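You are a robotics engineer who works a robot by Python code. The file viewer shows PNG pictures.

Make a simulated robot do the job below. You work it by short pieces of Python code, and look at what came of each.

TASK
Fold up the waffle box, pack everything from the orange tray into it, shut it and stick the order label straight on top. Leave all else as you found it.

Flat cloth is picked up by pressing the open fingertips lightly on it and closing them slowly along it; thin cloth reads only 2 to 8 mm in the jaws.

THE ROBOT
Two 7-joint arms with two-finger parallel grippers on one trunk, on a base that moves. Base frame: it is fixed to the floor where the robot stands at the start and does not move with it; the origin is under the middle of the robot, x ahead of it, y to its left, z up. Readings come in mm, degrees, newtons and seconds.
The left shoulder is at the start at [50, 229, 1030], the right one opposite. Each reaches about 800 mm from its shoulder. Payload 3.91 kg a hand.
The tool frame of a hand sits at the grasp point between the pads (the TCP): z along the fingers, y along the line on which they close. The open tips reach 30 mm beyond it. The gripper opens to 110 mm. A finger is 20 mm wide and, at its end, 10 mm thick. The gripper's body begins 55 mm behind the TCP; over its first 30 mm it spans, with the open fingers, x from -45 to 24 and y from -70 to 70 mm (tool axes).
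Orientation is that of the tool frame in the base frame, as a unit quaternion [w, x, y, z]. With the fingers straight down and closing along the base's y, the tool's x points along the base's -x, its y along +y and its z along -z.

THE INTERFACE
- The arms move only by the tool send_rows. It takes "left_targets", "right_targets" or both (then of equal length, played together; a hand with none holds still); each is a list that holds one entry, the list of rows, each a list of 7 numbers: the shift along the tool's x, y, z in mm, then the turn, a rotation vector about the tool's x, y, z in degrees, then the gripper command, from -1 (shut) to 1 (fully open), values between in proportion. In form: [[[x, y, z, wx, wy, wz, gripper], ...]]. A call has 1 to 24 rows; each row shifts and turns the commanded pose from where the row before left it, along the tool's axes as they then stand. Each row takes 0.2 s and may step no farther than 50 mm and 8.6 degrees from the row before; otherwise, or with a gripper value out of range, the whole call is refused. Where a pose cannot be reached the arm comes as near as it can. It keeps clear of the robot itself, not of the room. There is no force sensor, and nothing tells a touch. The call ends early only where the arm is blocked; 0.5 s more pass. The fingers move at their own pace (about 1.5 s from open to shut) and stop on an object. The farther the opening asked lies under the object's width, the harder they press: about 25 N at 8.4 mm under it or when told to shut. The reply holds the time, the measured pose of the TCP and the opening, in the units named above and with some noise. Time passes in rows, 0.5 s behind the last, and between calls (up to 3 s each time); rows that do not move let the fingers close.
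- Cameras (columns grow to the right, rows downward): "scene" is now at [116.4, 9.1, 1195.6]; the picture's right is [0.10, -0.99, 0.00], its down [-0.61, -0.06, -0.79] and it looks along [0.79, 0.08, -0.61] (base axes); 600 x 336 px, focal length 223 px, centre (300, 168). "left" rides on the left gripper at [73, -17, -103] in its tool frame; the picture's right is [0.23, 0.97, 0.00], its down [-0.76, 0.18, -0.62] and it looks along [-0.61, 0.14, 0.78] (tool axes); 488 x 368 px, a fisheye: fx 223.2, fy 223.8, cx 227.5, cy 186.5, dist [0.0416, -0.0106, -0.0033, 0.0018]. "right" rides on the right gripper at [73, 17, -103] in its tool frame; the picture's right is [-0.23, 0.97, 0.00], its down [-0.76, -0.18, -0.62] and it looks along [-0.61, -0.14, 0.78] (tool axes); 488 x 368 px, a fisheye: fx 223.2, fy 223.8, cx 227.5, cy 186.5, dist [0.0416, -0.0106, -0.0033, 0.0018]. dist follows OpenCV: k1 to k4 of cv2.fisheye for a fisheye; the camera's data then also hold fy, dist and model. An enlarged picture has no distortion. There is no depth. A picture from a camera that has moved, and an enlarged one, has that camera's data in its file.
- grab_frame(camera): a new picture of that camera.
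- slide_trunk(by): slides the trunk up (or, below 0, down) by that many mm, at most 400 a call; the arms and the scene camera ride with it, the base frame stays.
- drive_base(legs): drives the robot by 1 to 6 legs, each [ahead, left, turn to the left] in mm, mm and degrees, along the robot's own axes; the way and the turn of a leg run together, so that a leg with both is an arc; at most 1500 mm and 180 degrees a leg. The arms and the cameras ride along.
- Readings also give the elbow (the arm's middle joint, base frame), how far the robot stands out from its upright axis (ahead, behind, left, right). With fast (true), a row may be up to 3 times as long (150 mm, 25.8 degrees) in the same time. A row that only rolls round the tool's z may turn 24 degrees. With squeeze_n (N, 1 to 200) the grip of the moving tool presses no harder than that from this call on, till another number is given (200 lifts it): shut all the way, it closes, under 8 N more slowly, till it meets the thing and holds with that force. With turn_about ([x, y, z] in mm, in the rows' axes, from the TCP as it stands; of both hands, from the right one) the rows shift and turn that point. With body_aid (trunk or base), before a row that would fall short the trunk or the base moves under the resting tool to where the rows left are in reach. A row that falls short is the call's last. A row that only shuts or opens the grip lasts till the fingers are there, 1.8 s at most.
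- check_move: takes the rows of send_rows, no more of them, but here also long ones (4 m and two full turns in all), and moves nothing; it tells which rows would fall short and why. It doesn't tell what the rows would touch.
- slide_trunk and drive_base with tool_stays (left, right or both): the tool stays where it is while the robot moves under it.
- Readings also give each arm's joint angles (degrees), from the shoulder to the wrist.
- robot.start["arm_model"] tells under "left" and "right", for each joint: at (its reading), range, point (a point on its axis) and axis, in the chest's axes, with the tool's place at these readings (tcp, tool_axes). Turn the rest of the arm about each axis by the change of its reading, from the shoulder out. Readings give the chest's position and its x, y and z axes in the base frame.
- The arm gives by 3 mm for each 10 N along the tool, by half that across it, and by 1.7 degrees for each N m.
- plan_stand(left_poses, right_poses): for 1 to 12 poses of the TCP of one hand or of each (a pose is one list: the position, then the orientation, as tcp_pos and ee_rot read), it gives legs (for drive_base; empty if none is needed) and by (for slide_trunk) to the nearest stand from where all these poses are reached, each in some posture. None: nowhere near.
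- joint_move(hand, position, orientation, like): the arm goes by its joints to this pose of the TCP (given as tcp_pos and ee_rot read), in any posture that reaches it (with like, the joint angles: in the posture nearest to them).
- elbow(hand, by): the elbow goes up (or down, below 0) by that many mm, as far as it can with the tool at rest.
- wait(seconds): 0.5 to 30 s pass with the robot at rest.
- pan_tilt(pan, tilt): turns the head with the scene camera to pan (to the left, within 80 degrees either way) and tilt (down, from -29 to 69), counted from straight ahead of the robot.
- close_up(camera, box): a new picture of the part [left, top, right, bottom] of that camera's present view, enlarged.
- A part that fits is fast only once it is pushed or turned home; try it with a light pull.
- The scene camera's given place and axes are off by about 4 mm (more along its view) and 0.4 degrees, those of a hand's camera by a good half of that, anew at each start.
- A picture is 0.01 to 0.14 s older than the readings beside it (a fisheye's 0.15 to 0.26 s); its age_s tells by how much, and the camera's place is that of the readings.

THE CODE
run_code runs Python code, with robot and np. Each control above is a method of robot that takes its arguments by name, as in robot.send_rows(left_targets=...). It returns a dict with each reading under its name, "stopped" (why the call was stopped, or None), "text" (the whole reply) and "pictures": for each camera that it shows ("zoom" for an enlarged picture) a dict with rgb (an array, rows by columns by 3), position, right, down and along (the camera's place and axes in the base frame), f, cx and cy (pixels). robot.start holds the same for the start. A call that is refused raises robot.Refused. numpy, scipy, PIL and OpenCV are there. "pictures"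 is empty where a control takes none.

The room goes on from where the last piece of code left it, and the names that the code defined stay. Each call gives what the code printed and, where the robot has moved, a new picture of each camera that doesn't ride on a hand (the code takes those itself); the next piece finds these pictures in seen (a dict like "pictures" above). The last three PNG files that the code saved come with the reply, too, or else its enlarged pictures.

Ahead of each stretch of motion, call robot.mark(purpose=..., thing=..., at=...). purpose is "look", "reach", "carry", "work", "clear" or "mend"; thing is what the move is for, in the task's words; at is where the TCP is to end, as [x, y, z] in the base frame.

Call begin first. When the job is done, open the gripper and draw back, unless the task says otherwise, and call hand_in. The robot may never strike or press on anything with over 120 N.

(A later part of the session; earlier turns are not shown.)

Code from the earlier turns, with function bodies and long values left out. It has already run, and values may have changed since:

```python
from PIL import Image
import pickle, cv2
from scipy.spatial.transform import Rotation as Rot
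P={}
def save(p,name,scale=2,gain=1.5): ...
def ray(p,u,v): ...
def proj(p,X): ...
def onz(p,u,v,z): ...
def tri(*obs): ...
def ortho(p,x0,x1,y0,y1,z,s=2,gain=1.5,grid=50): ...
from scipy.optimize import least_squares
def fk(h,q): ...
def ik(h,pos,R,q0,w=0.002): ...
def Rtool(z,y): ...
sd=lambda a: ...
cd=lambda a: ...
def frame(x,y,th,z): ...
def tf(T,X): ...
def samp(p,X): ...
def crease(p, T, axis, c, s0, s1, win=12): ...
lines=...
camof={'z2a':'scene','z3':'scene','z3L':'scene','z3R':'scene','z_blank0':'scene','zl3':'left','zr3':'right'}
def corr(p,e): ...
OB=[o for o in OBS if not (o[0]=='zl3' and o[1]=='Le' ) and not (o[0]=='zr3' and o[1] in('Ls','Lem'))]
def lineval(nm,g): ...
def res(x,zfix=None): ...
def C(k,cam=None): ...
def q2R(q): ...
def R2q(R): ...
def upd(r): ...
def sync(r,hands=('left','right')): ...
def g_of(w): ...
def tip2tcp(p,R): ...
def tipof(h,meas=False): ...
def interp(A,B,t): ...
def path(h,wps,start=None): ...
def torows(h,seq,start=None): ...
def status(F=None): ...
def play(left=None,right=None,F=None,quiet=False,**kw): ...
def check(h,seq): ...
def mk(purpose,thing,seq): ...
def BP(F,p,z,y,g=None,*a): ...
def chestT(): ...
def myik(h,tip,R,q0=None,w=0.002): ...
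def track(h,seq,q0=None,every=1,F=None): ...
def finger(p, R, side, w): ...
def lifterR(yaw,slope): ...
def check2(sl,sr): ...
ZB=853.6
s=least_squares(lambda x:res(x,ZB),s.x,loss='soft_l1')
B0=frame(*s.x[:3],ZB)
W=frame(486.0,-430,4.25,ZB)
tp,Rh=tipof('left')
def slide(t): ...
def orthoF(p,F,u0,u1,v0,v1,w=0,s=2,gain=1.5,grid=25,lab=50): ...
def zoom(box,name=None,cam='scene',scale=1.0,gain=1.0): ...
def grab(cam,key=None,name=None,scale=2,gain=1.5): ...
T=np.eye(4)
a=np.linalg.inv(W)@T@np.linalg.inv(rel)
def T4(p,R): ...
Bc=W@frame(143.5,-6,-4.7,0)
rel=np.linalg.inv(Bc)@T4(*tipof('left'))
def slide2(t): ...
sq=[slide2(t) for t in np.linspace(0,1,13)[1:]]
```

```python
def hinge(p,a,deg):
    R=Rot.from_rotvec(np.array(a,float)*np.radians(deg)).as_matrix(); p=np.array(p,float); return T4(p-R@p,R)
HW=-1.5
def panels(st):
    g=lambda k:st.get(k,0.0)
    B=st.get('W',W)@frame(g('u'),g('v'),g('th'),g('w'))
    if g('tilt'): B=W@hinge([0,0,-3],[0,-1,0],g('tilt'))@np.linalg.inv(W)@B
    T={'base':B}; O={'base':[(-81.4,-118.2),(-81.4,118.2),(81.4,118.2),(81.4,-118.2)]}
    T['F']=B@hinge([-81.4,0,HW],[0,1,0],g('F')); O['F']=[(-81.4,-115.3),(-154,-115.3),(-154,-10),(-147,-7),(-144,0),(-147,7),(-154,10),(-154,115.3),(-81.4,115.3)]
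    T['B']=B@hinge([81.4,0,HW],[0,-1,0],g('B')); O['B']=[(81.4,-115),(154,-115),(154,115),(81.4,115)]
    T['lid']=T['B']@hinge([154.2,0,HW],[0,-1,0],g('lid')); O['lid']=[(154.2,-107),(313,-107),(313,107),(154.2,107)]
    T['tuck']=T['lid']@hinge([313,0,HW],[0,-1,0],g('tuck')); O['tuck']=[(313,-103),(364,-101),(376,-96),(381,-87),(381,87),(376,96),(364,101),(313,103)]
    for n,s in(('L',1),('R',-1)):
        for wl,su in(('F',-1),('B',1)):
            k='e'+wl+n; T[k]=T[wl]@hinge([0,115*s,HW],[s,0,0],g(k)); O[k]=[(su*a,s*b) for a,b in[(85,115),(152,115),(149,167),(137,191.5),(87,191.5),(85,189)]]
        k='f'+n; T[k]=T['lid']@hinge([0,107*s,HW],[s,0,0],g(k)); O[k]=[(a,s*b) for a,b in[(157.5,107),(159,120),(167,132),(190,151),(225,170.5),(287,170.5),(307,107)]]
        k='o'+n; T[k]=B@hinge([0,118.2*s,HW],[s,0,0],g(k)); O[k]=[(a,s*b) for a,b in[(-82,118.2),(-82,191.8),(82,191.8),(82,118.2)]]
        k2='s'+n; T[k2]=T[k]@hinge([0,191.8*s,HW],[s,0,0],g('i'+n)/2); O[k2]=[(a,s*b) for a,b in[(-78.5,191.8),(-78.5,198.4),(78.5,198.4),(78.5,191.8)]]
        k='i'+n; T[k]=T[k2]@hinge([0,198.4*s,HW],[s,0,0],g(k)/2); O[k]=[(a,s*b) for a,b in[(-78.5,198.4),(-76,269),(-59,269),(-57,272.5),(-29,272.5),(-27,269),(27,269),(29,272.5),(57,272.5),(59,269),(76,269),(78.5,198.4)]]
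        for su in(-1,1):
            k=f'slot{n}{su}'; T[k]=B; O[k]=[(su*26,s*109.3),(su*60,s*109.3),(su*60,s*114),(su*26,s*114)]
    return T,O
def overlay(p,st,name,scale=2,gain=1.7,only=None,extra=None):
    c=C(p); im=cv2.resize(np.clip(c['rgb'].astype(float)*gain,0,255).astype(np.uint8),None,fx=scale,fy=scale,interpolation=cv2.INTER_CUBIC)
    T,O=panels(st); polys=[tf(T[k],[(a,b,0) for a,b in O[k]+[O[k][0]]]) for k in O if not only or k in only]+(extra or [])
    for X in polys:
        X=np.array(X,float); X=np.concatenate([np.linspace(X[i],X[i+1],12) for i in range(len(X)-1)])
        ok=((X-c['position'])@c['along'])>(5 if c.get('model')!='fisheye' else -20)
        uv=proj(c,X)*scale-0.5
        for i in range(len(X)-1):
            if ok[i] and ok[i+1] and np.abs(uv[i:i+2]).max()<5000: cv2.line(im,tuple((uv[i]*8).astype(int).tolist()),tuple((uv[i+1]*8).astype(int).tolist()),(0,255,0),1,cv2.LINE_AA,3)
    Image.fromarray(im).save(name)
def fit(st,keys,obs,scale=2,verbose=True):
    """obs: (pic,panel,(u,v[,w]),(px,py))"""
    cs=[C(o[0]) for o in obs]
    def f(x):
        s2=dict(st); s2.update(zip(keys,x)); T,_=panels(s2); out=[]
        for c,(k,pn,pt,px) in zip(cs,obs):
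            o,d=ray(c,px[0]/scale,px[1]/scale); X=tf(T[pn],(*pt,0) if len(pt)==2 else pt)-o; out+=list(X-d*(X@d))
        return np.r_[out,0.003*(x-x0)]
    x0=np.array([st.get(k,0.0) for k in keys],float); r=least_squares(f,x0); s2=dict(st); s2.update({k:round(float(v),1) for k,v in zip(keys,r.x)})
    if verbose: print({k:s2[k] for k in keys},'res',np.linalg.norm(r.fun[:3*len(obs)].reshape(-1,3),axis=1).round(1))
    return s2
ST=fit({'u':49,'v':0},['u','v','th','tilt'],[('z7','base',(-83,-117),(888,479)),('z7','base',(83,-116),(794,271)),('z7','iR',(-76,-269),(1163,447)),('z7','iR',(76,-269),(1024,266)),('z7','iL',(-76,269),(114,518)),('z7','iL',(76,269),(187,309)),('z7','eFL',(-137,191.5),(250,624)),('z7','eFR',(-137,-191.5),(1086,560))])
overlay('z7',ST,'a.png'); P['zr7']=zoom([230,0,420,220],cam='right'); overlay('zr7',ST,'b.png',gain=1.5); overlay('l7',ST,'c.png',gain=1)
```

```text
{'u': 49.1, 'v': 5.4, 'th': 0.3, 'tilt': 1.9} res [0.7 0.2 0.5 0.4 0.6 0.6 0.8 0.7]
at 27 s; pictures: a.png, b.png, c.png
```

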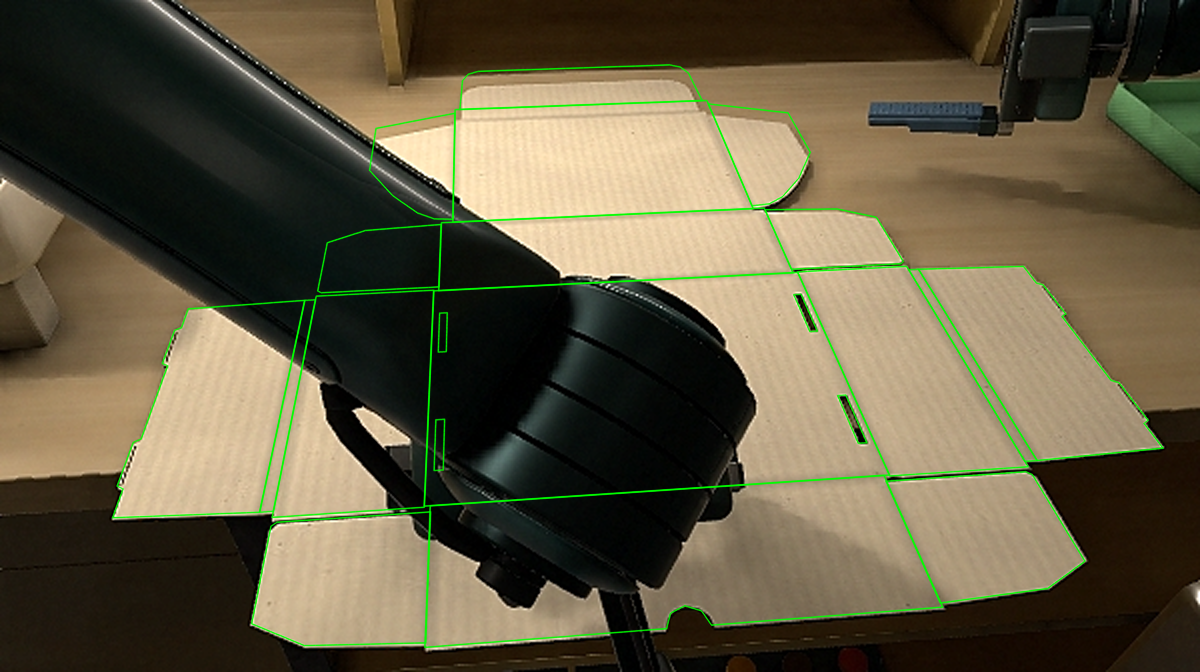

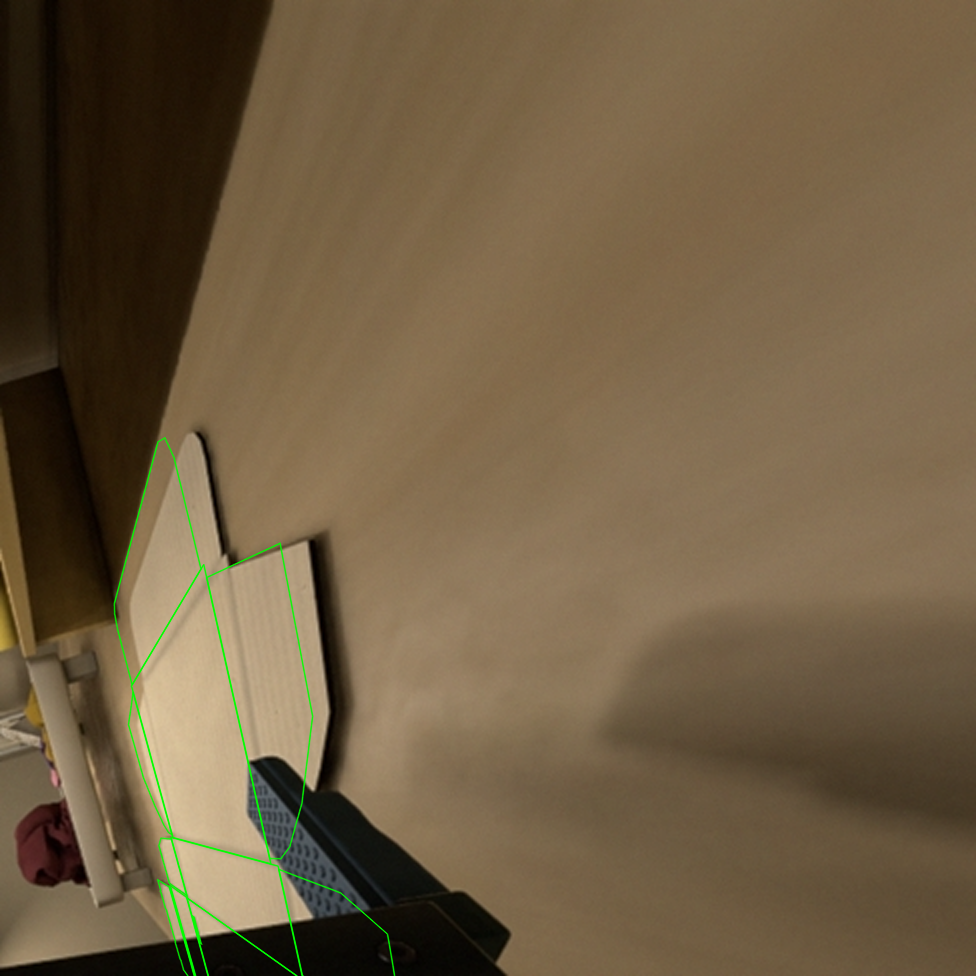

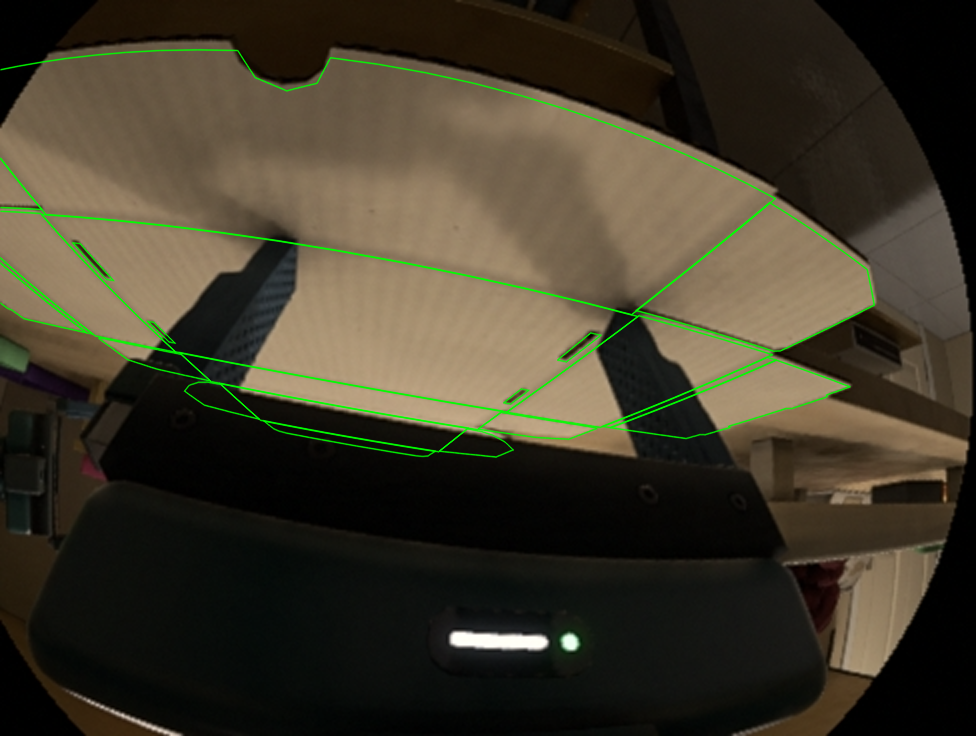

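```python
B1=W@frame(ST['u'],ST['v'],ST['th'],0)
T0=T4(*tipof('left'))
def rock(a):
    T=W@hinge([0,0,-3],[0,-1,0],a)@np.linalg.inv(W)@T0; return (T[:3,3],T0[:3,:3],1.0)
sl=[rock(a) for a in np.linspace(0,12,7)[1:]]
Rl=lifterR(25,10)
pl=finger(np.array([228,-186,22]),Rl,1,110)
sr=path('right',[(tf(B1,pl),B1[:3,:3]@Rl,1.0,10)])
print(len(sr)); 
if check2(sl,sr):
    mk('work','waffle box back wall',sl); play(sl,sr,F=B1)
    P['z8']=zoom([150,70,470,260],'a.png',scale=2,gain=1.7); grab('right','r8','b.png',gain=1); P['zr8']=zoom([230,0,420,220],'c.png',cam='right',scale=2,gain=1.5)
```

```text
4
every row is in reach
left tip [-75.4  53.8  -1.5] meas-cmd [0.3 1.5 1.7] rot [-0.  -0.2  0.1] w 110.0 q [ 125    2 -114  124 -104   70  -54] elb [ 372 -140 1201]
right tip [ 230.5 -177.6   75.7] meas-cmd [-1.5 -0.3 -0.4] rot [ 0.1  0.  -0.2] w 109.9 q [ 85  39 -94  37  -4  67  -4] elb [ 406 -773 1007]
at 29 s; pictures: scene, a.png, b.png, c.png
```

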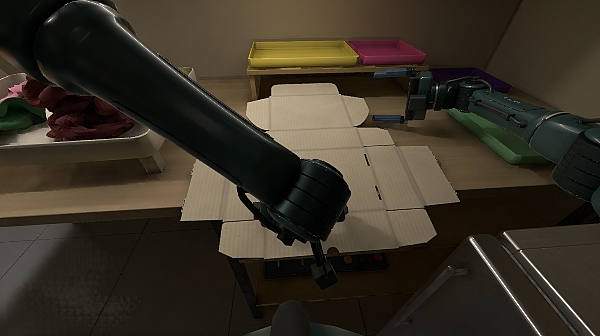

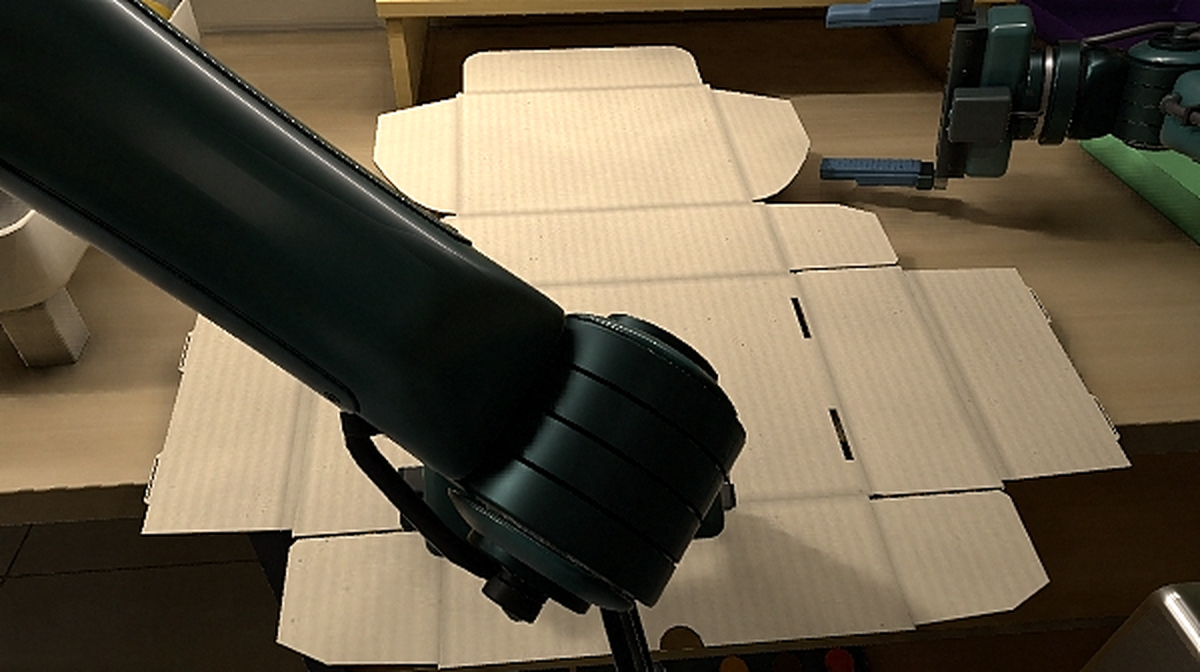

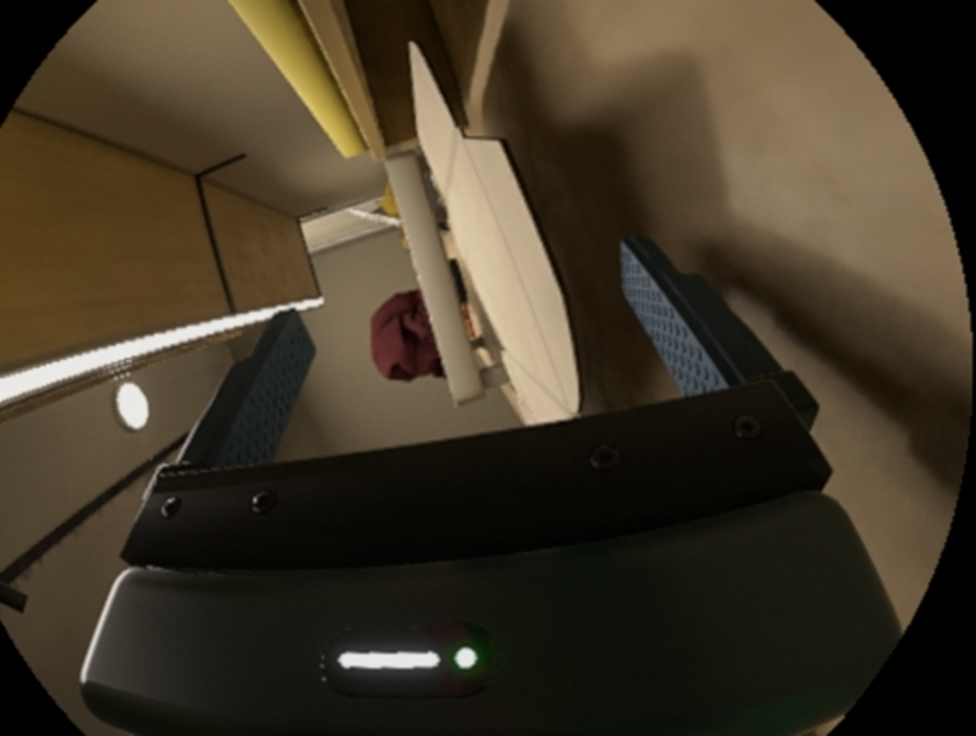

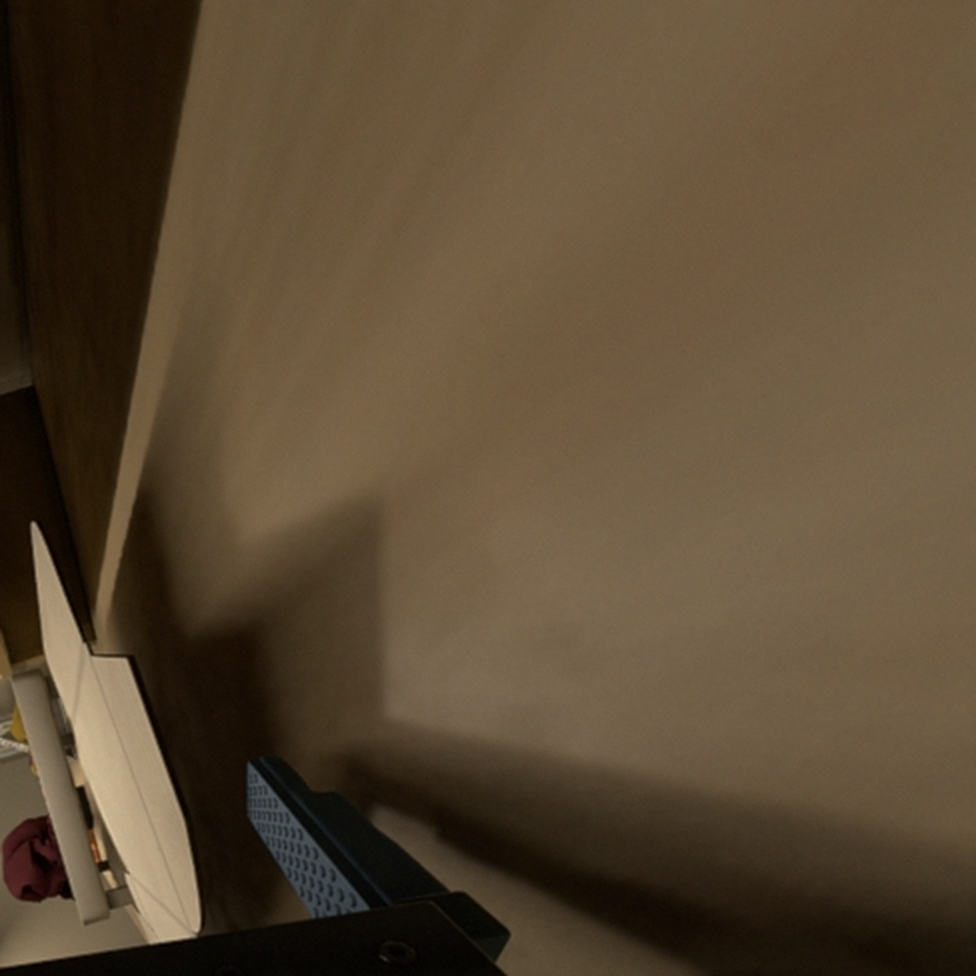

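```python
ST=fit(dict(ST,tilt=10),['u','v','th','tilt','B','lid','fR','tuck','F'],[('z8','base',(-83,-117),(871,496)),('z8','base',(83,-116),(790,270)),('z8','iR',(-76,-269),(1130,464)),('z8','iR',(76,-269),(1016,268)),('z8','iL',(-76,269),(142,531)),('z8','eFL',(-137,191.5),(276,641)),('z8','eFR',(-137,-191.5),(1049,581)),
('z8','lid',(157,-107),(754,201)),('z8','lid',(313,-107),(709,85)),('z8','lid',(313,107),(457,93)),('z8','fR',(287,-170.5),(789,99)),('z8','eBR',(137,-191.5),(876,212)),('zr8','fR',(287,-170.5),(130,657)),('z8','fL',(287,170.5),(378,114))])
overlay('z8',ST,'a.png'); overlay('r8',ST,'b.png',gain=1)
T,O=panels(ST); print(tf(np.linalg.inv(B1)@T['fR'],[[225,-170,0],[287,-170,0]]))
```

```text
{'u': 48.1, 'v': 5.3, 'th': 0.3, 'tilt': 11.3, 'B': -2.6, 'lid': -1.1, 'fR': -3.1, 'tuck': 0.0, 'F': 2.0} res [0.1 1.  1.4 0.7 1.1 0.4 0.1 1.6 0.2 1.  2.9 1.4 3.2 1.4]
[[ 219.97 -170.06   42.5 ]
 [ 281.43 -170.06   50.7 ]]
at 29 s; pictures: a.png, b.png
```

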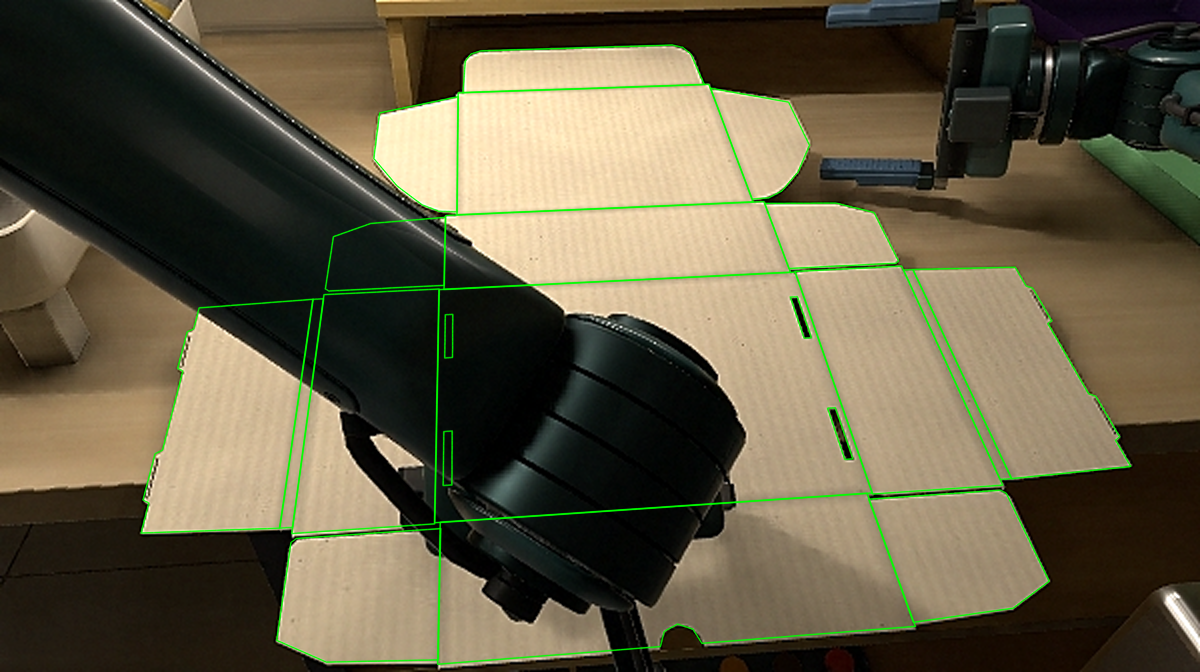

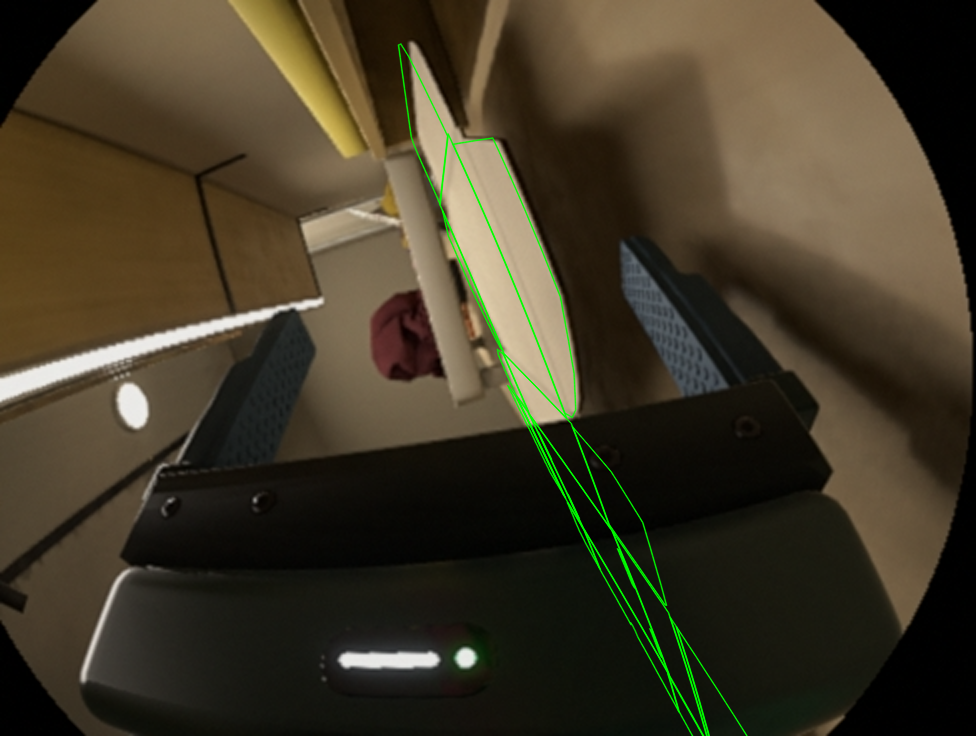

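```python
B1=W@frame(48.5,5.3,0.3,0)
def lifter(phi,yaw=25,slope=8,w=110,r=160,vt=-98,F=None):
    F=B1 if F is None else F
    Rl=lifterR(yaw,slope); T=F@hinge([81.4,0,HW],[0,-1,0],phi)@T4(finger([81.4+r,vt,-3],Rl,1,w),Rl)
    return (T[:3,3],T[:3,:3],g_of(w))
sr=path('right',[(*lifter(8),16),(*lifter(14),8)])
check('right',sr)
lean=[sd(45),0,-cd(45)]
def hold(u,v,depth,ln=45,F=None,w=110):  # contact edge at (u,v), pressed by depth
    F=B1 if F is None else F
    return BP(F,[u+10*cd(ln),v,10*sd(ln)-depth],[sd(ln),0,-cd(ln)],[0,1,0],g_of(w))
sl=path('left',[(*hold(-76,50,-12,37),8),(*hold(0,25,-24),20),(*hold(10,25,-6),6),(*hold(10,25,5.5),4)])
check('left',sl)
arc=[lifter(p,yaw=np.interp(p,[20,80],[25,0]),slope=np.interp(p,[15,50],[8,2]),w=np.interp(p,[15,60],[110,40]),vt=np.interp(p,[20,80],[-98,-97])) for p in np.arange(20,136,6)]
track('right',sr+arc,every=3); track('left',sl,every=4)
mk('reach','waffle box lid',sr); play(right=sr,F=B1)
grab('right','r9','b.png',gain=1)
mk('work','waffle box base (hold down)',sl); play(left=sl,F=B1)
P['z9']=zoom([150,60,470,260],'a.png',scale=2,gain=1.7); grab('left','l9','c.png',gain=1)
```

```text
right every row is in reach
left every row is in reach
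0 0.0 [ 84  39 -93  39  -4  64  -6] elb [-106 -333  150] wr [ 191 -353  111]
3 0.0 [ 82  39 -91  47  -3  56 -11] elb [-107 -332  142] wr [ 190 -311   99]
6 0.0 [ 81  38 -88  52  -2  51 -16] elb [-107 -331  135] wr [ 187 -282   93]
9 0.0 [ 78  42 -83  59   0  49 -27] elb [-121 -347  127] wr [ 171 -284   95]
12 0.0 [ 75  42 -77  56  -1  62 -44] elb [-121 -345  119] wr [ 175 -299   97]
15 0.0 [ 76  42 -74  56  -4  72 -58] elb [-122 -348  123] wr [ 175 -307  116]
18 0.0 [ 77  49 -72  67 -10  71 -70] elb [-145 -375  133] wr [ 148 -310  150]
21 0.0 [ 73  58 -68  83 -12  66 -86] elb [-184 -405  130] wr [ 100 -311  157]
24 0.0 [  65   65  -64   95  -11   62 -106] elb [-225 -427  123] wr [  52 -311  140]
27 0.0 [  55   71  -61  104   -9   60 -130] elb [-259 -440  119] wr [  12 -311  108]
28 0.0 [  52   73  -60  106   -8   59 -139] elb [-268 -443  117] wr [   2 -311   95]
0 0.0 [ 126    2 -114  124 -104   71  -55] elb [-97 298 351] wr [-153   56  183]
4 0.0 [ 127    1 -115  119 -105   71  -58] elb [-100  294  356] wr [-132   44  191]
8 0.0 [ 125   -1 -118  111 -110   69  -61] elb [-95 281 347] wr [-98  29 182]
12 0.0 [ 123   -2 -120  110 -113   68  -60] elb [-89 277 336] wr [-90  30 165]
14 0.0 [ 122   -2 -121  110 -114   68  -59] elb [-86 274 332] wr [-90  30 157]
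left tip [-74.9  53.9  -1.7] meas-cmd [0.2 1.5 1.5] rot [-0.  -0.2  0.1] w 110.0 q [ 125    2 -114  124 -104   70  -55] elb [ 372 -144 1201]
right tip [225.5 -93.6  89.4] meas-cmd [-1.5 -2.5  0. ] rot [-0.1  0.  -0.1] w 109.9 q [ 81  41 -88  56   0  49 -21] elb [ 398 -778  990]
left tip [17.6 26.3  5.3] meas-cmd [0.5 1.3 3.7] rot [-0.  -0.6  0.3] w 110.1 q [ 122   -2 -120  110 -114   69  -59] elb [ 380 -164 1185]
right tip [224.8 -91.3  87.6] meas-cmd [-2.1 -0.3 -1.8] rot [-0.  -0.  -0.1] w 109.9 q [ 80  41 -88  56   0  49 -21] elb [ 399 -778  988]
at 34 s; pictures: scene, b.png, a.png, c.png
```

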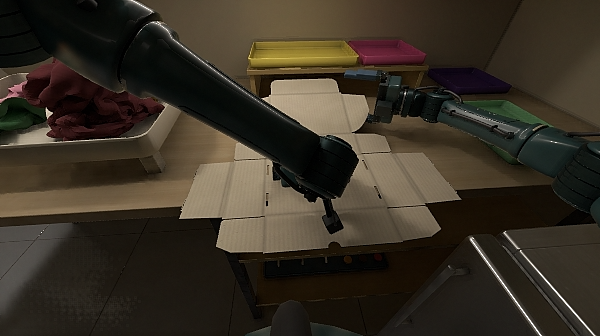

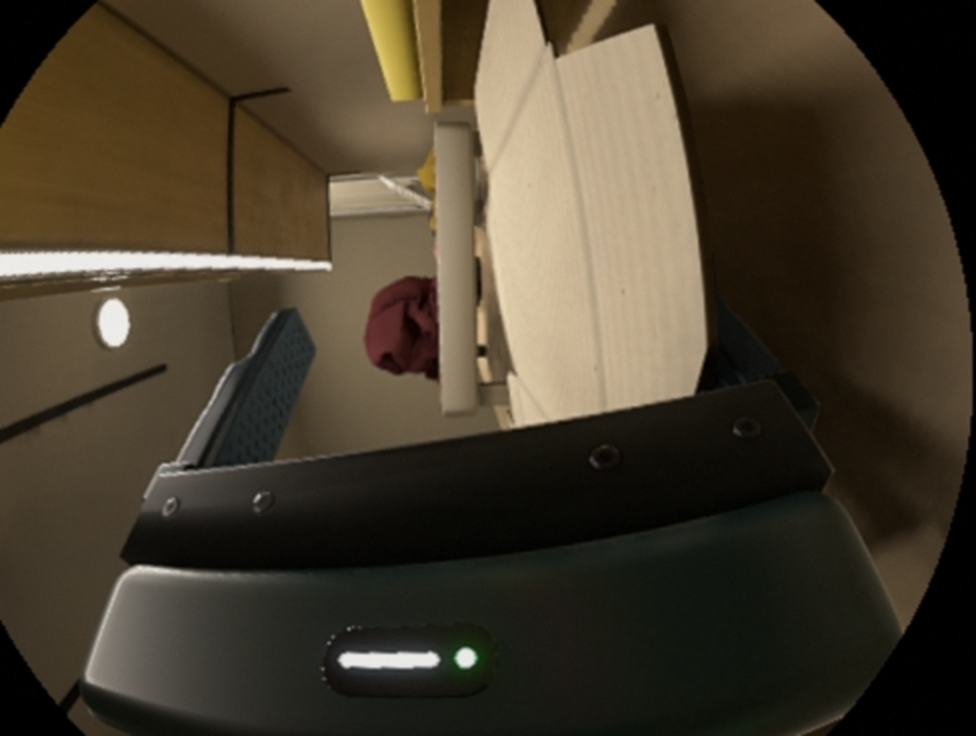

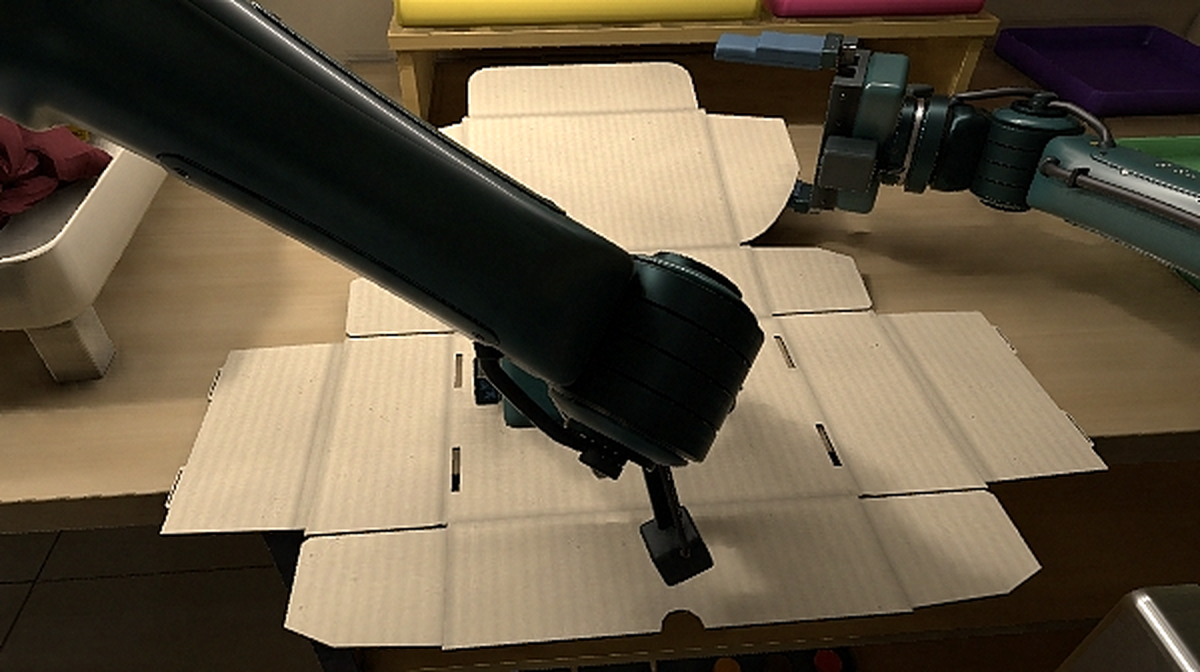

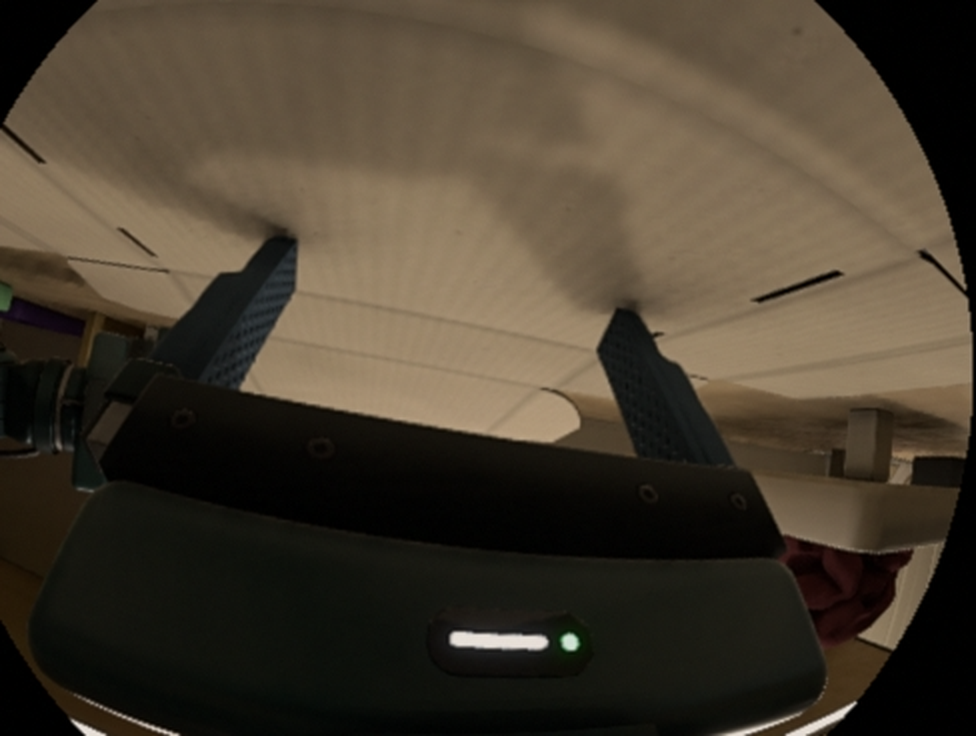

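```python
def larc(p,**k): return lifter(p,yaw=np.interp(p,[20,80],[25,0]),slope=np.interp(p,[15,50],[8,2]),w=np.interp(p,[15,60],[110,40]),vt=np.interp(p,[20,80],[-98,-97]),**k)
arc=[larc(p) for p in np.arange(18,109,5)]
sl=path('left',[(*hold(10,25,7.5),4)])
mk('work','waffle box back wall',arc); play(sl,arc,F=B1)
P['z10']=zoom([150,20,470,260],'a.png',scale=2,gain=1.7); grab('left','l10','b.png',gain=1); grab('right','r10','c.png',gain=1)
```

```text
left tip [17.8 25.8  5.2] meas-cmd [0.8 0.8 5.7] rot [-0.1 -0.9 -0.2] w 110.1 q [ 122   -2 -121  110 -115   68  -58] elb [ 379 -164 1187]
right tip [ 12.2 -98.1 146. ] meas-cmd [-2.2 -1.8  1.1] rot [-0.2 -0.1  0. ] w 40.7 q [  66   65  -65   94  -11   62 -104] elb [ 300 -874  986]
at 39 s; pictures: scene, a.png, b.png, c.png
```

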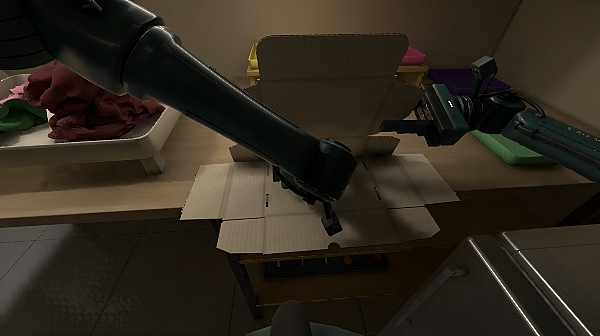

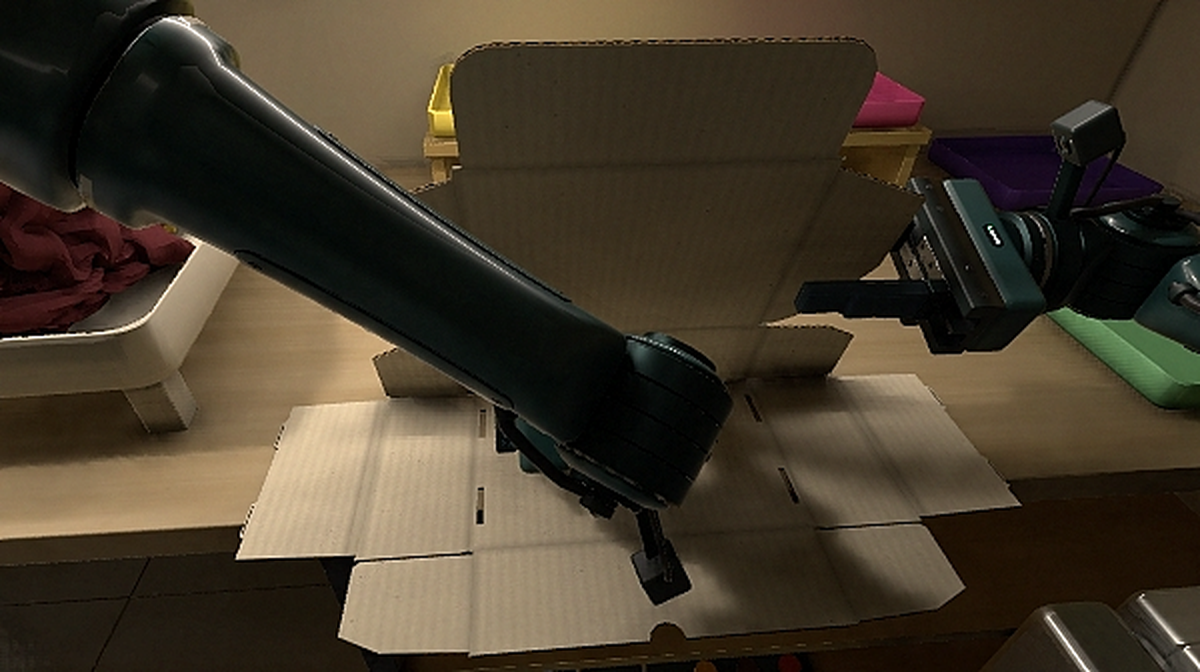

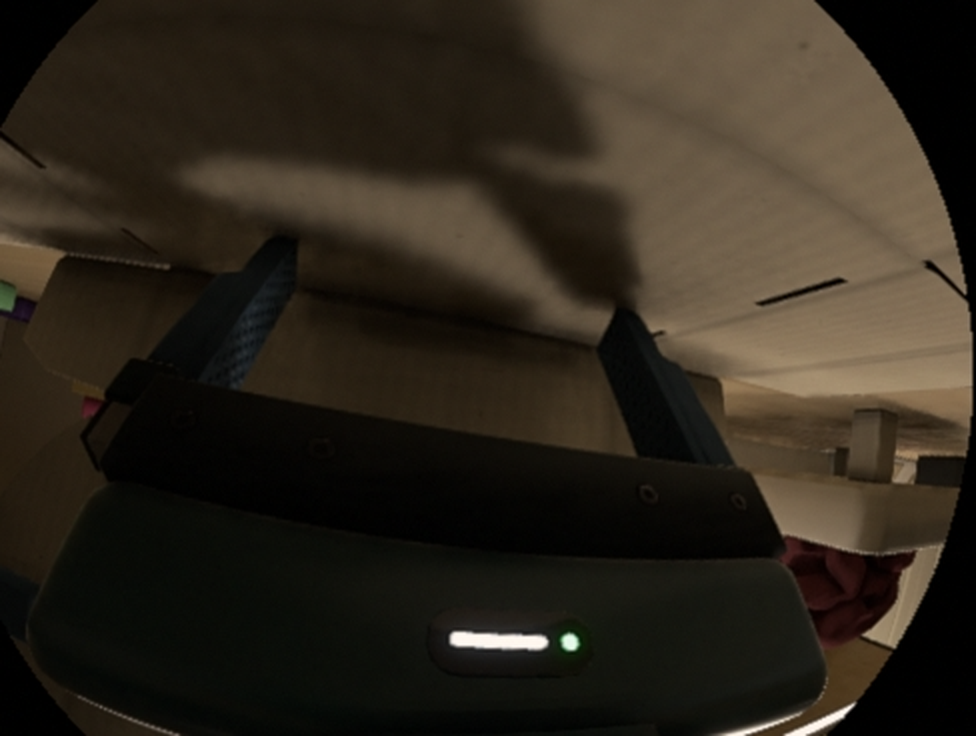

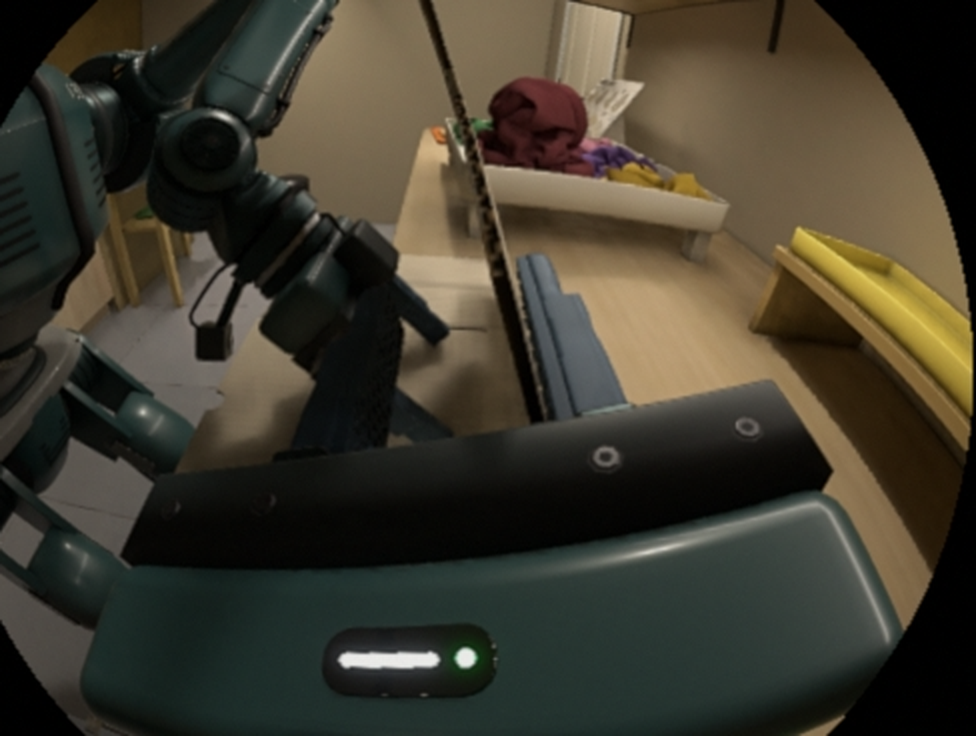

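```python
ST=fit(dict(ST,tilt=0,B=105,lid=3,F=0,fR=0),['u','v','th','B','lid','fR','tuck'],[('z10','base',(-83,-117),(818,528)),('z10','base',(-83,117),(472,552)),('z10','iR',(-76,-269),(1021,503)),('z10','iR',(76,-269),(916,374)),('z10','iL',(-76,269),(236,557)),('z10','iL',(76,269),(293,406)),
('z10','lid',(157,-107),(762,323)),('z10','lid',(313,-107),(840,158)),('z10','lid',(313,107),(453,167)),('z10','fR',(287,-170.5),(924,195)),('z10','eBR',(137,-191.5),(853,334)),('z10','eBL',(137,191.5),(373,358)),('z10','tuck',(381,87),(487,44)),('z10','tuck',(381,-87),(845,41))])
overlay('z10',ST,'a.png'); overlay('r10',ST,'b.png',gain=1)
P['zr10']=zoom([200,60,340,220],'c.png',cam='right',scale=2,gain=1.5)
```

```text
{'u': 49.1, 'v': 4.9, 'th': 0.4, 'B': 104.0, 'lid': 6.8, 'fR': 3.2, 'tuck': -0.3} res [1.2 0.8 1.2 1.3 0.9 1.1 3.2 0.7 0.6 1.4 0.8 1.  3.8 6.3]
at 39 s; pictures: a.png, b.png, c.png
```

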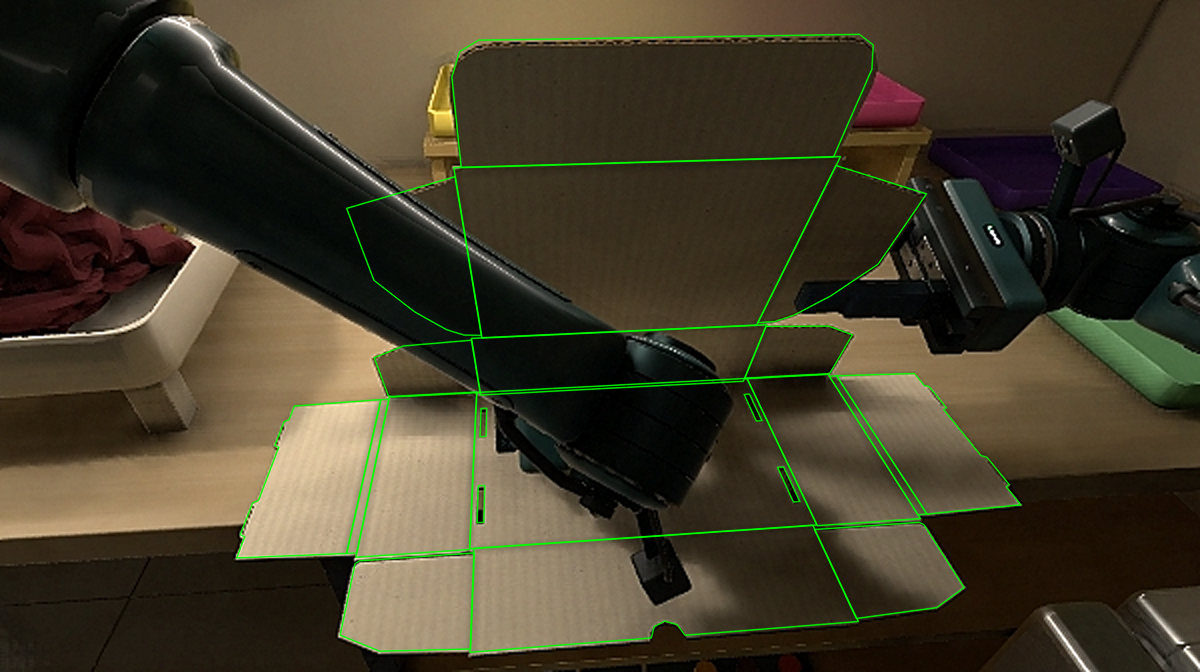

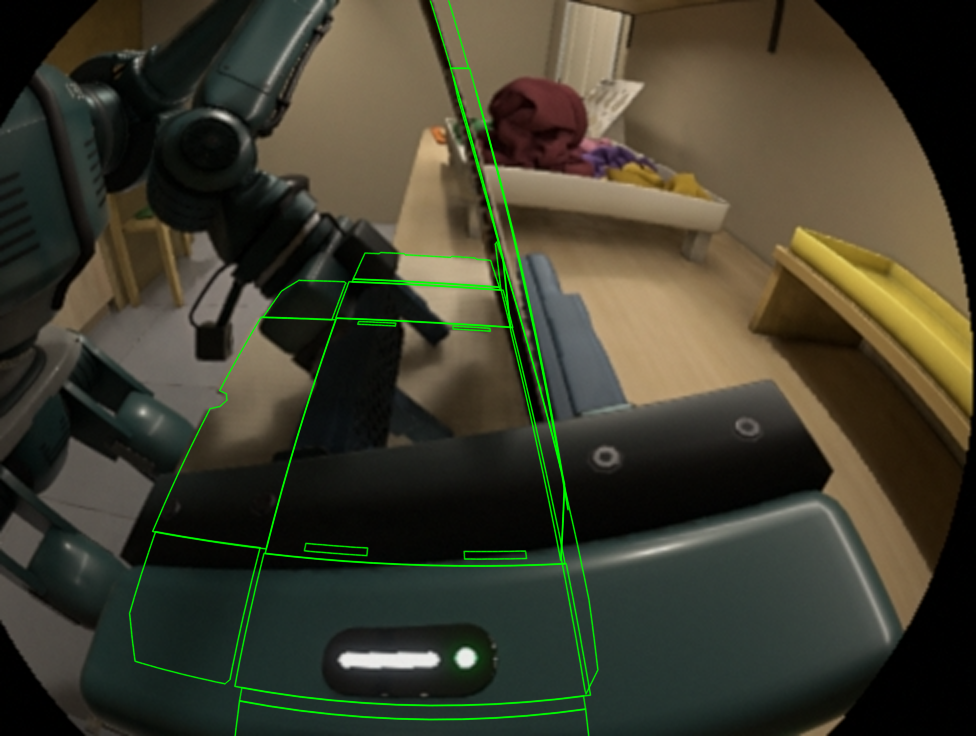

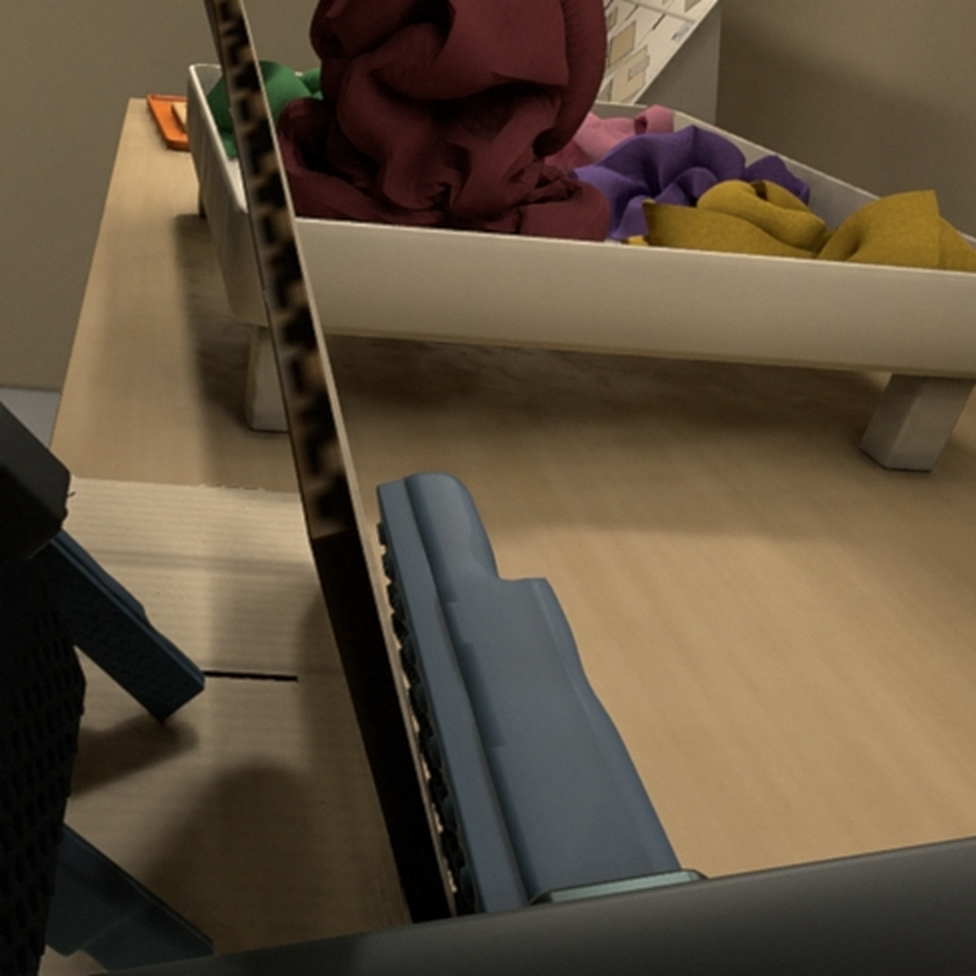

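```python
arc=[larc(p) for p in np.arange(103,85,-4)]
mk('work','waffle box back wall',arc); play(right=arc,F=B1)
P['z11']=zoom([150,0,470,260],'a.png',scale=2,gain=1.7); P['zr11']=zoom([140,20,340,220],'c.png',cam='right',scale=2,gain=1.5)
```

```text
left tip [17.7 25.8  5.2] meas-cmd [0.7 0.8 5.7] rot [-0.1 -0.9 -0.2] w 110.1 q [ 122   -2 -121  110 -115   68  -58] elb [ 379 -164 1187]
right tip [ 68.8 -97.5 160.3] meas-cmd [-2.5 -1.2  1.1] rot [-0.1 -0.   0.3] w 40.7 q [ 74  56 -69  79 -13  68 -81] elb [ 345 -839  987]
at 40 s; pictures: scene, a.png, c.png
```

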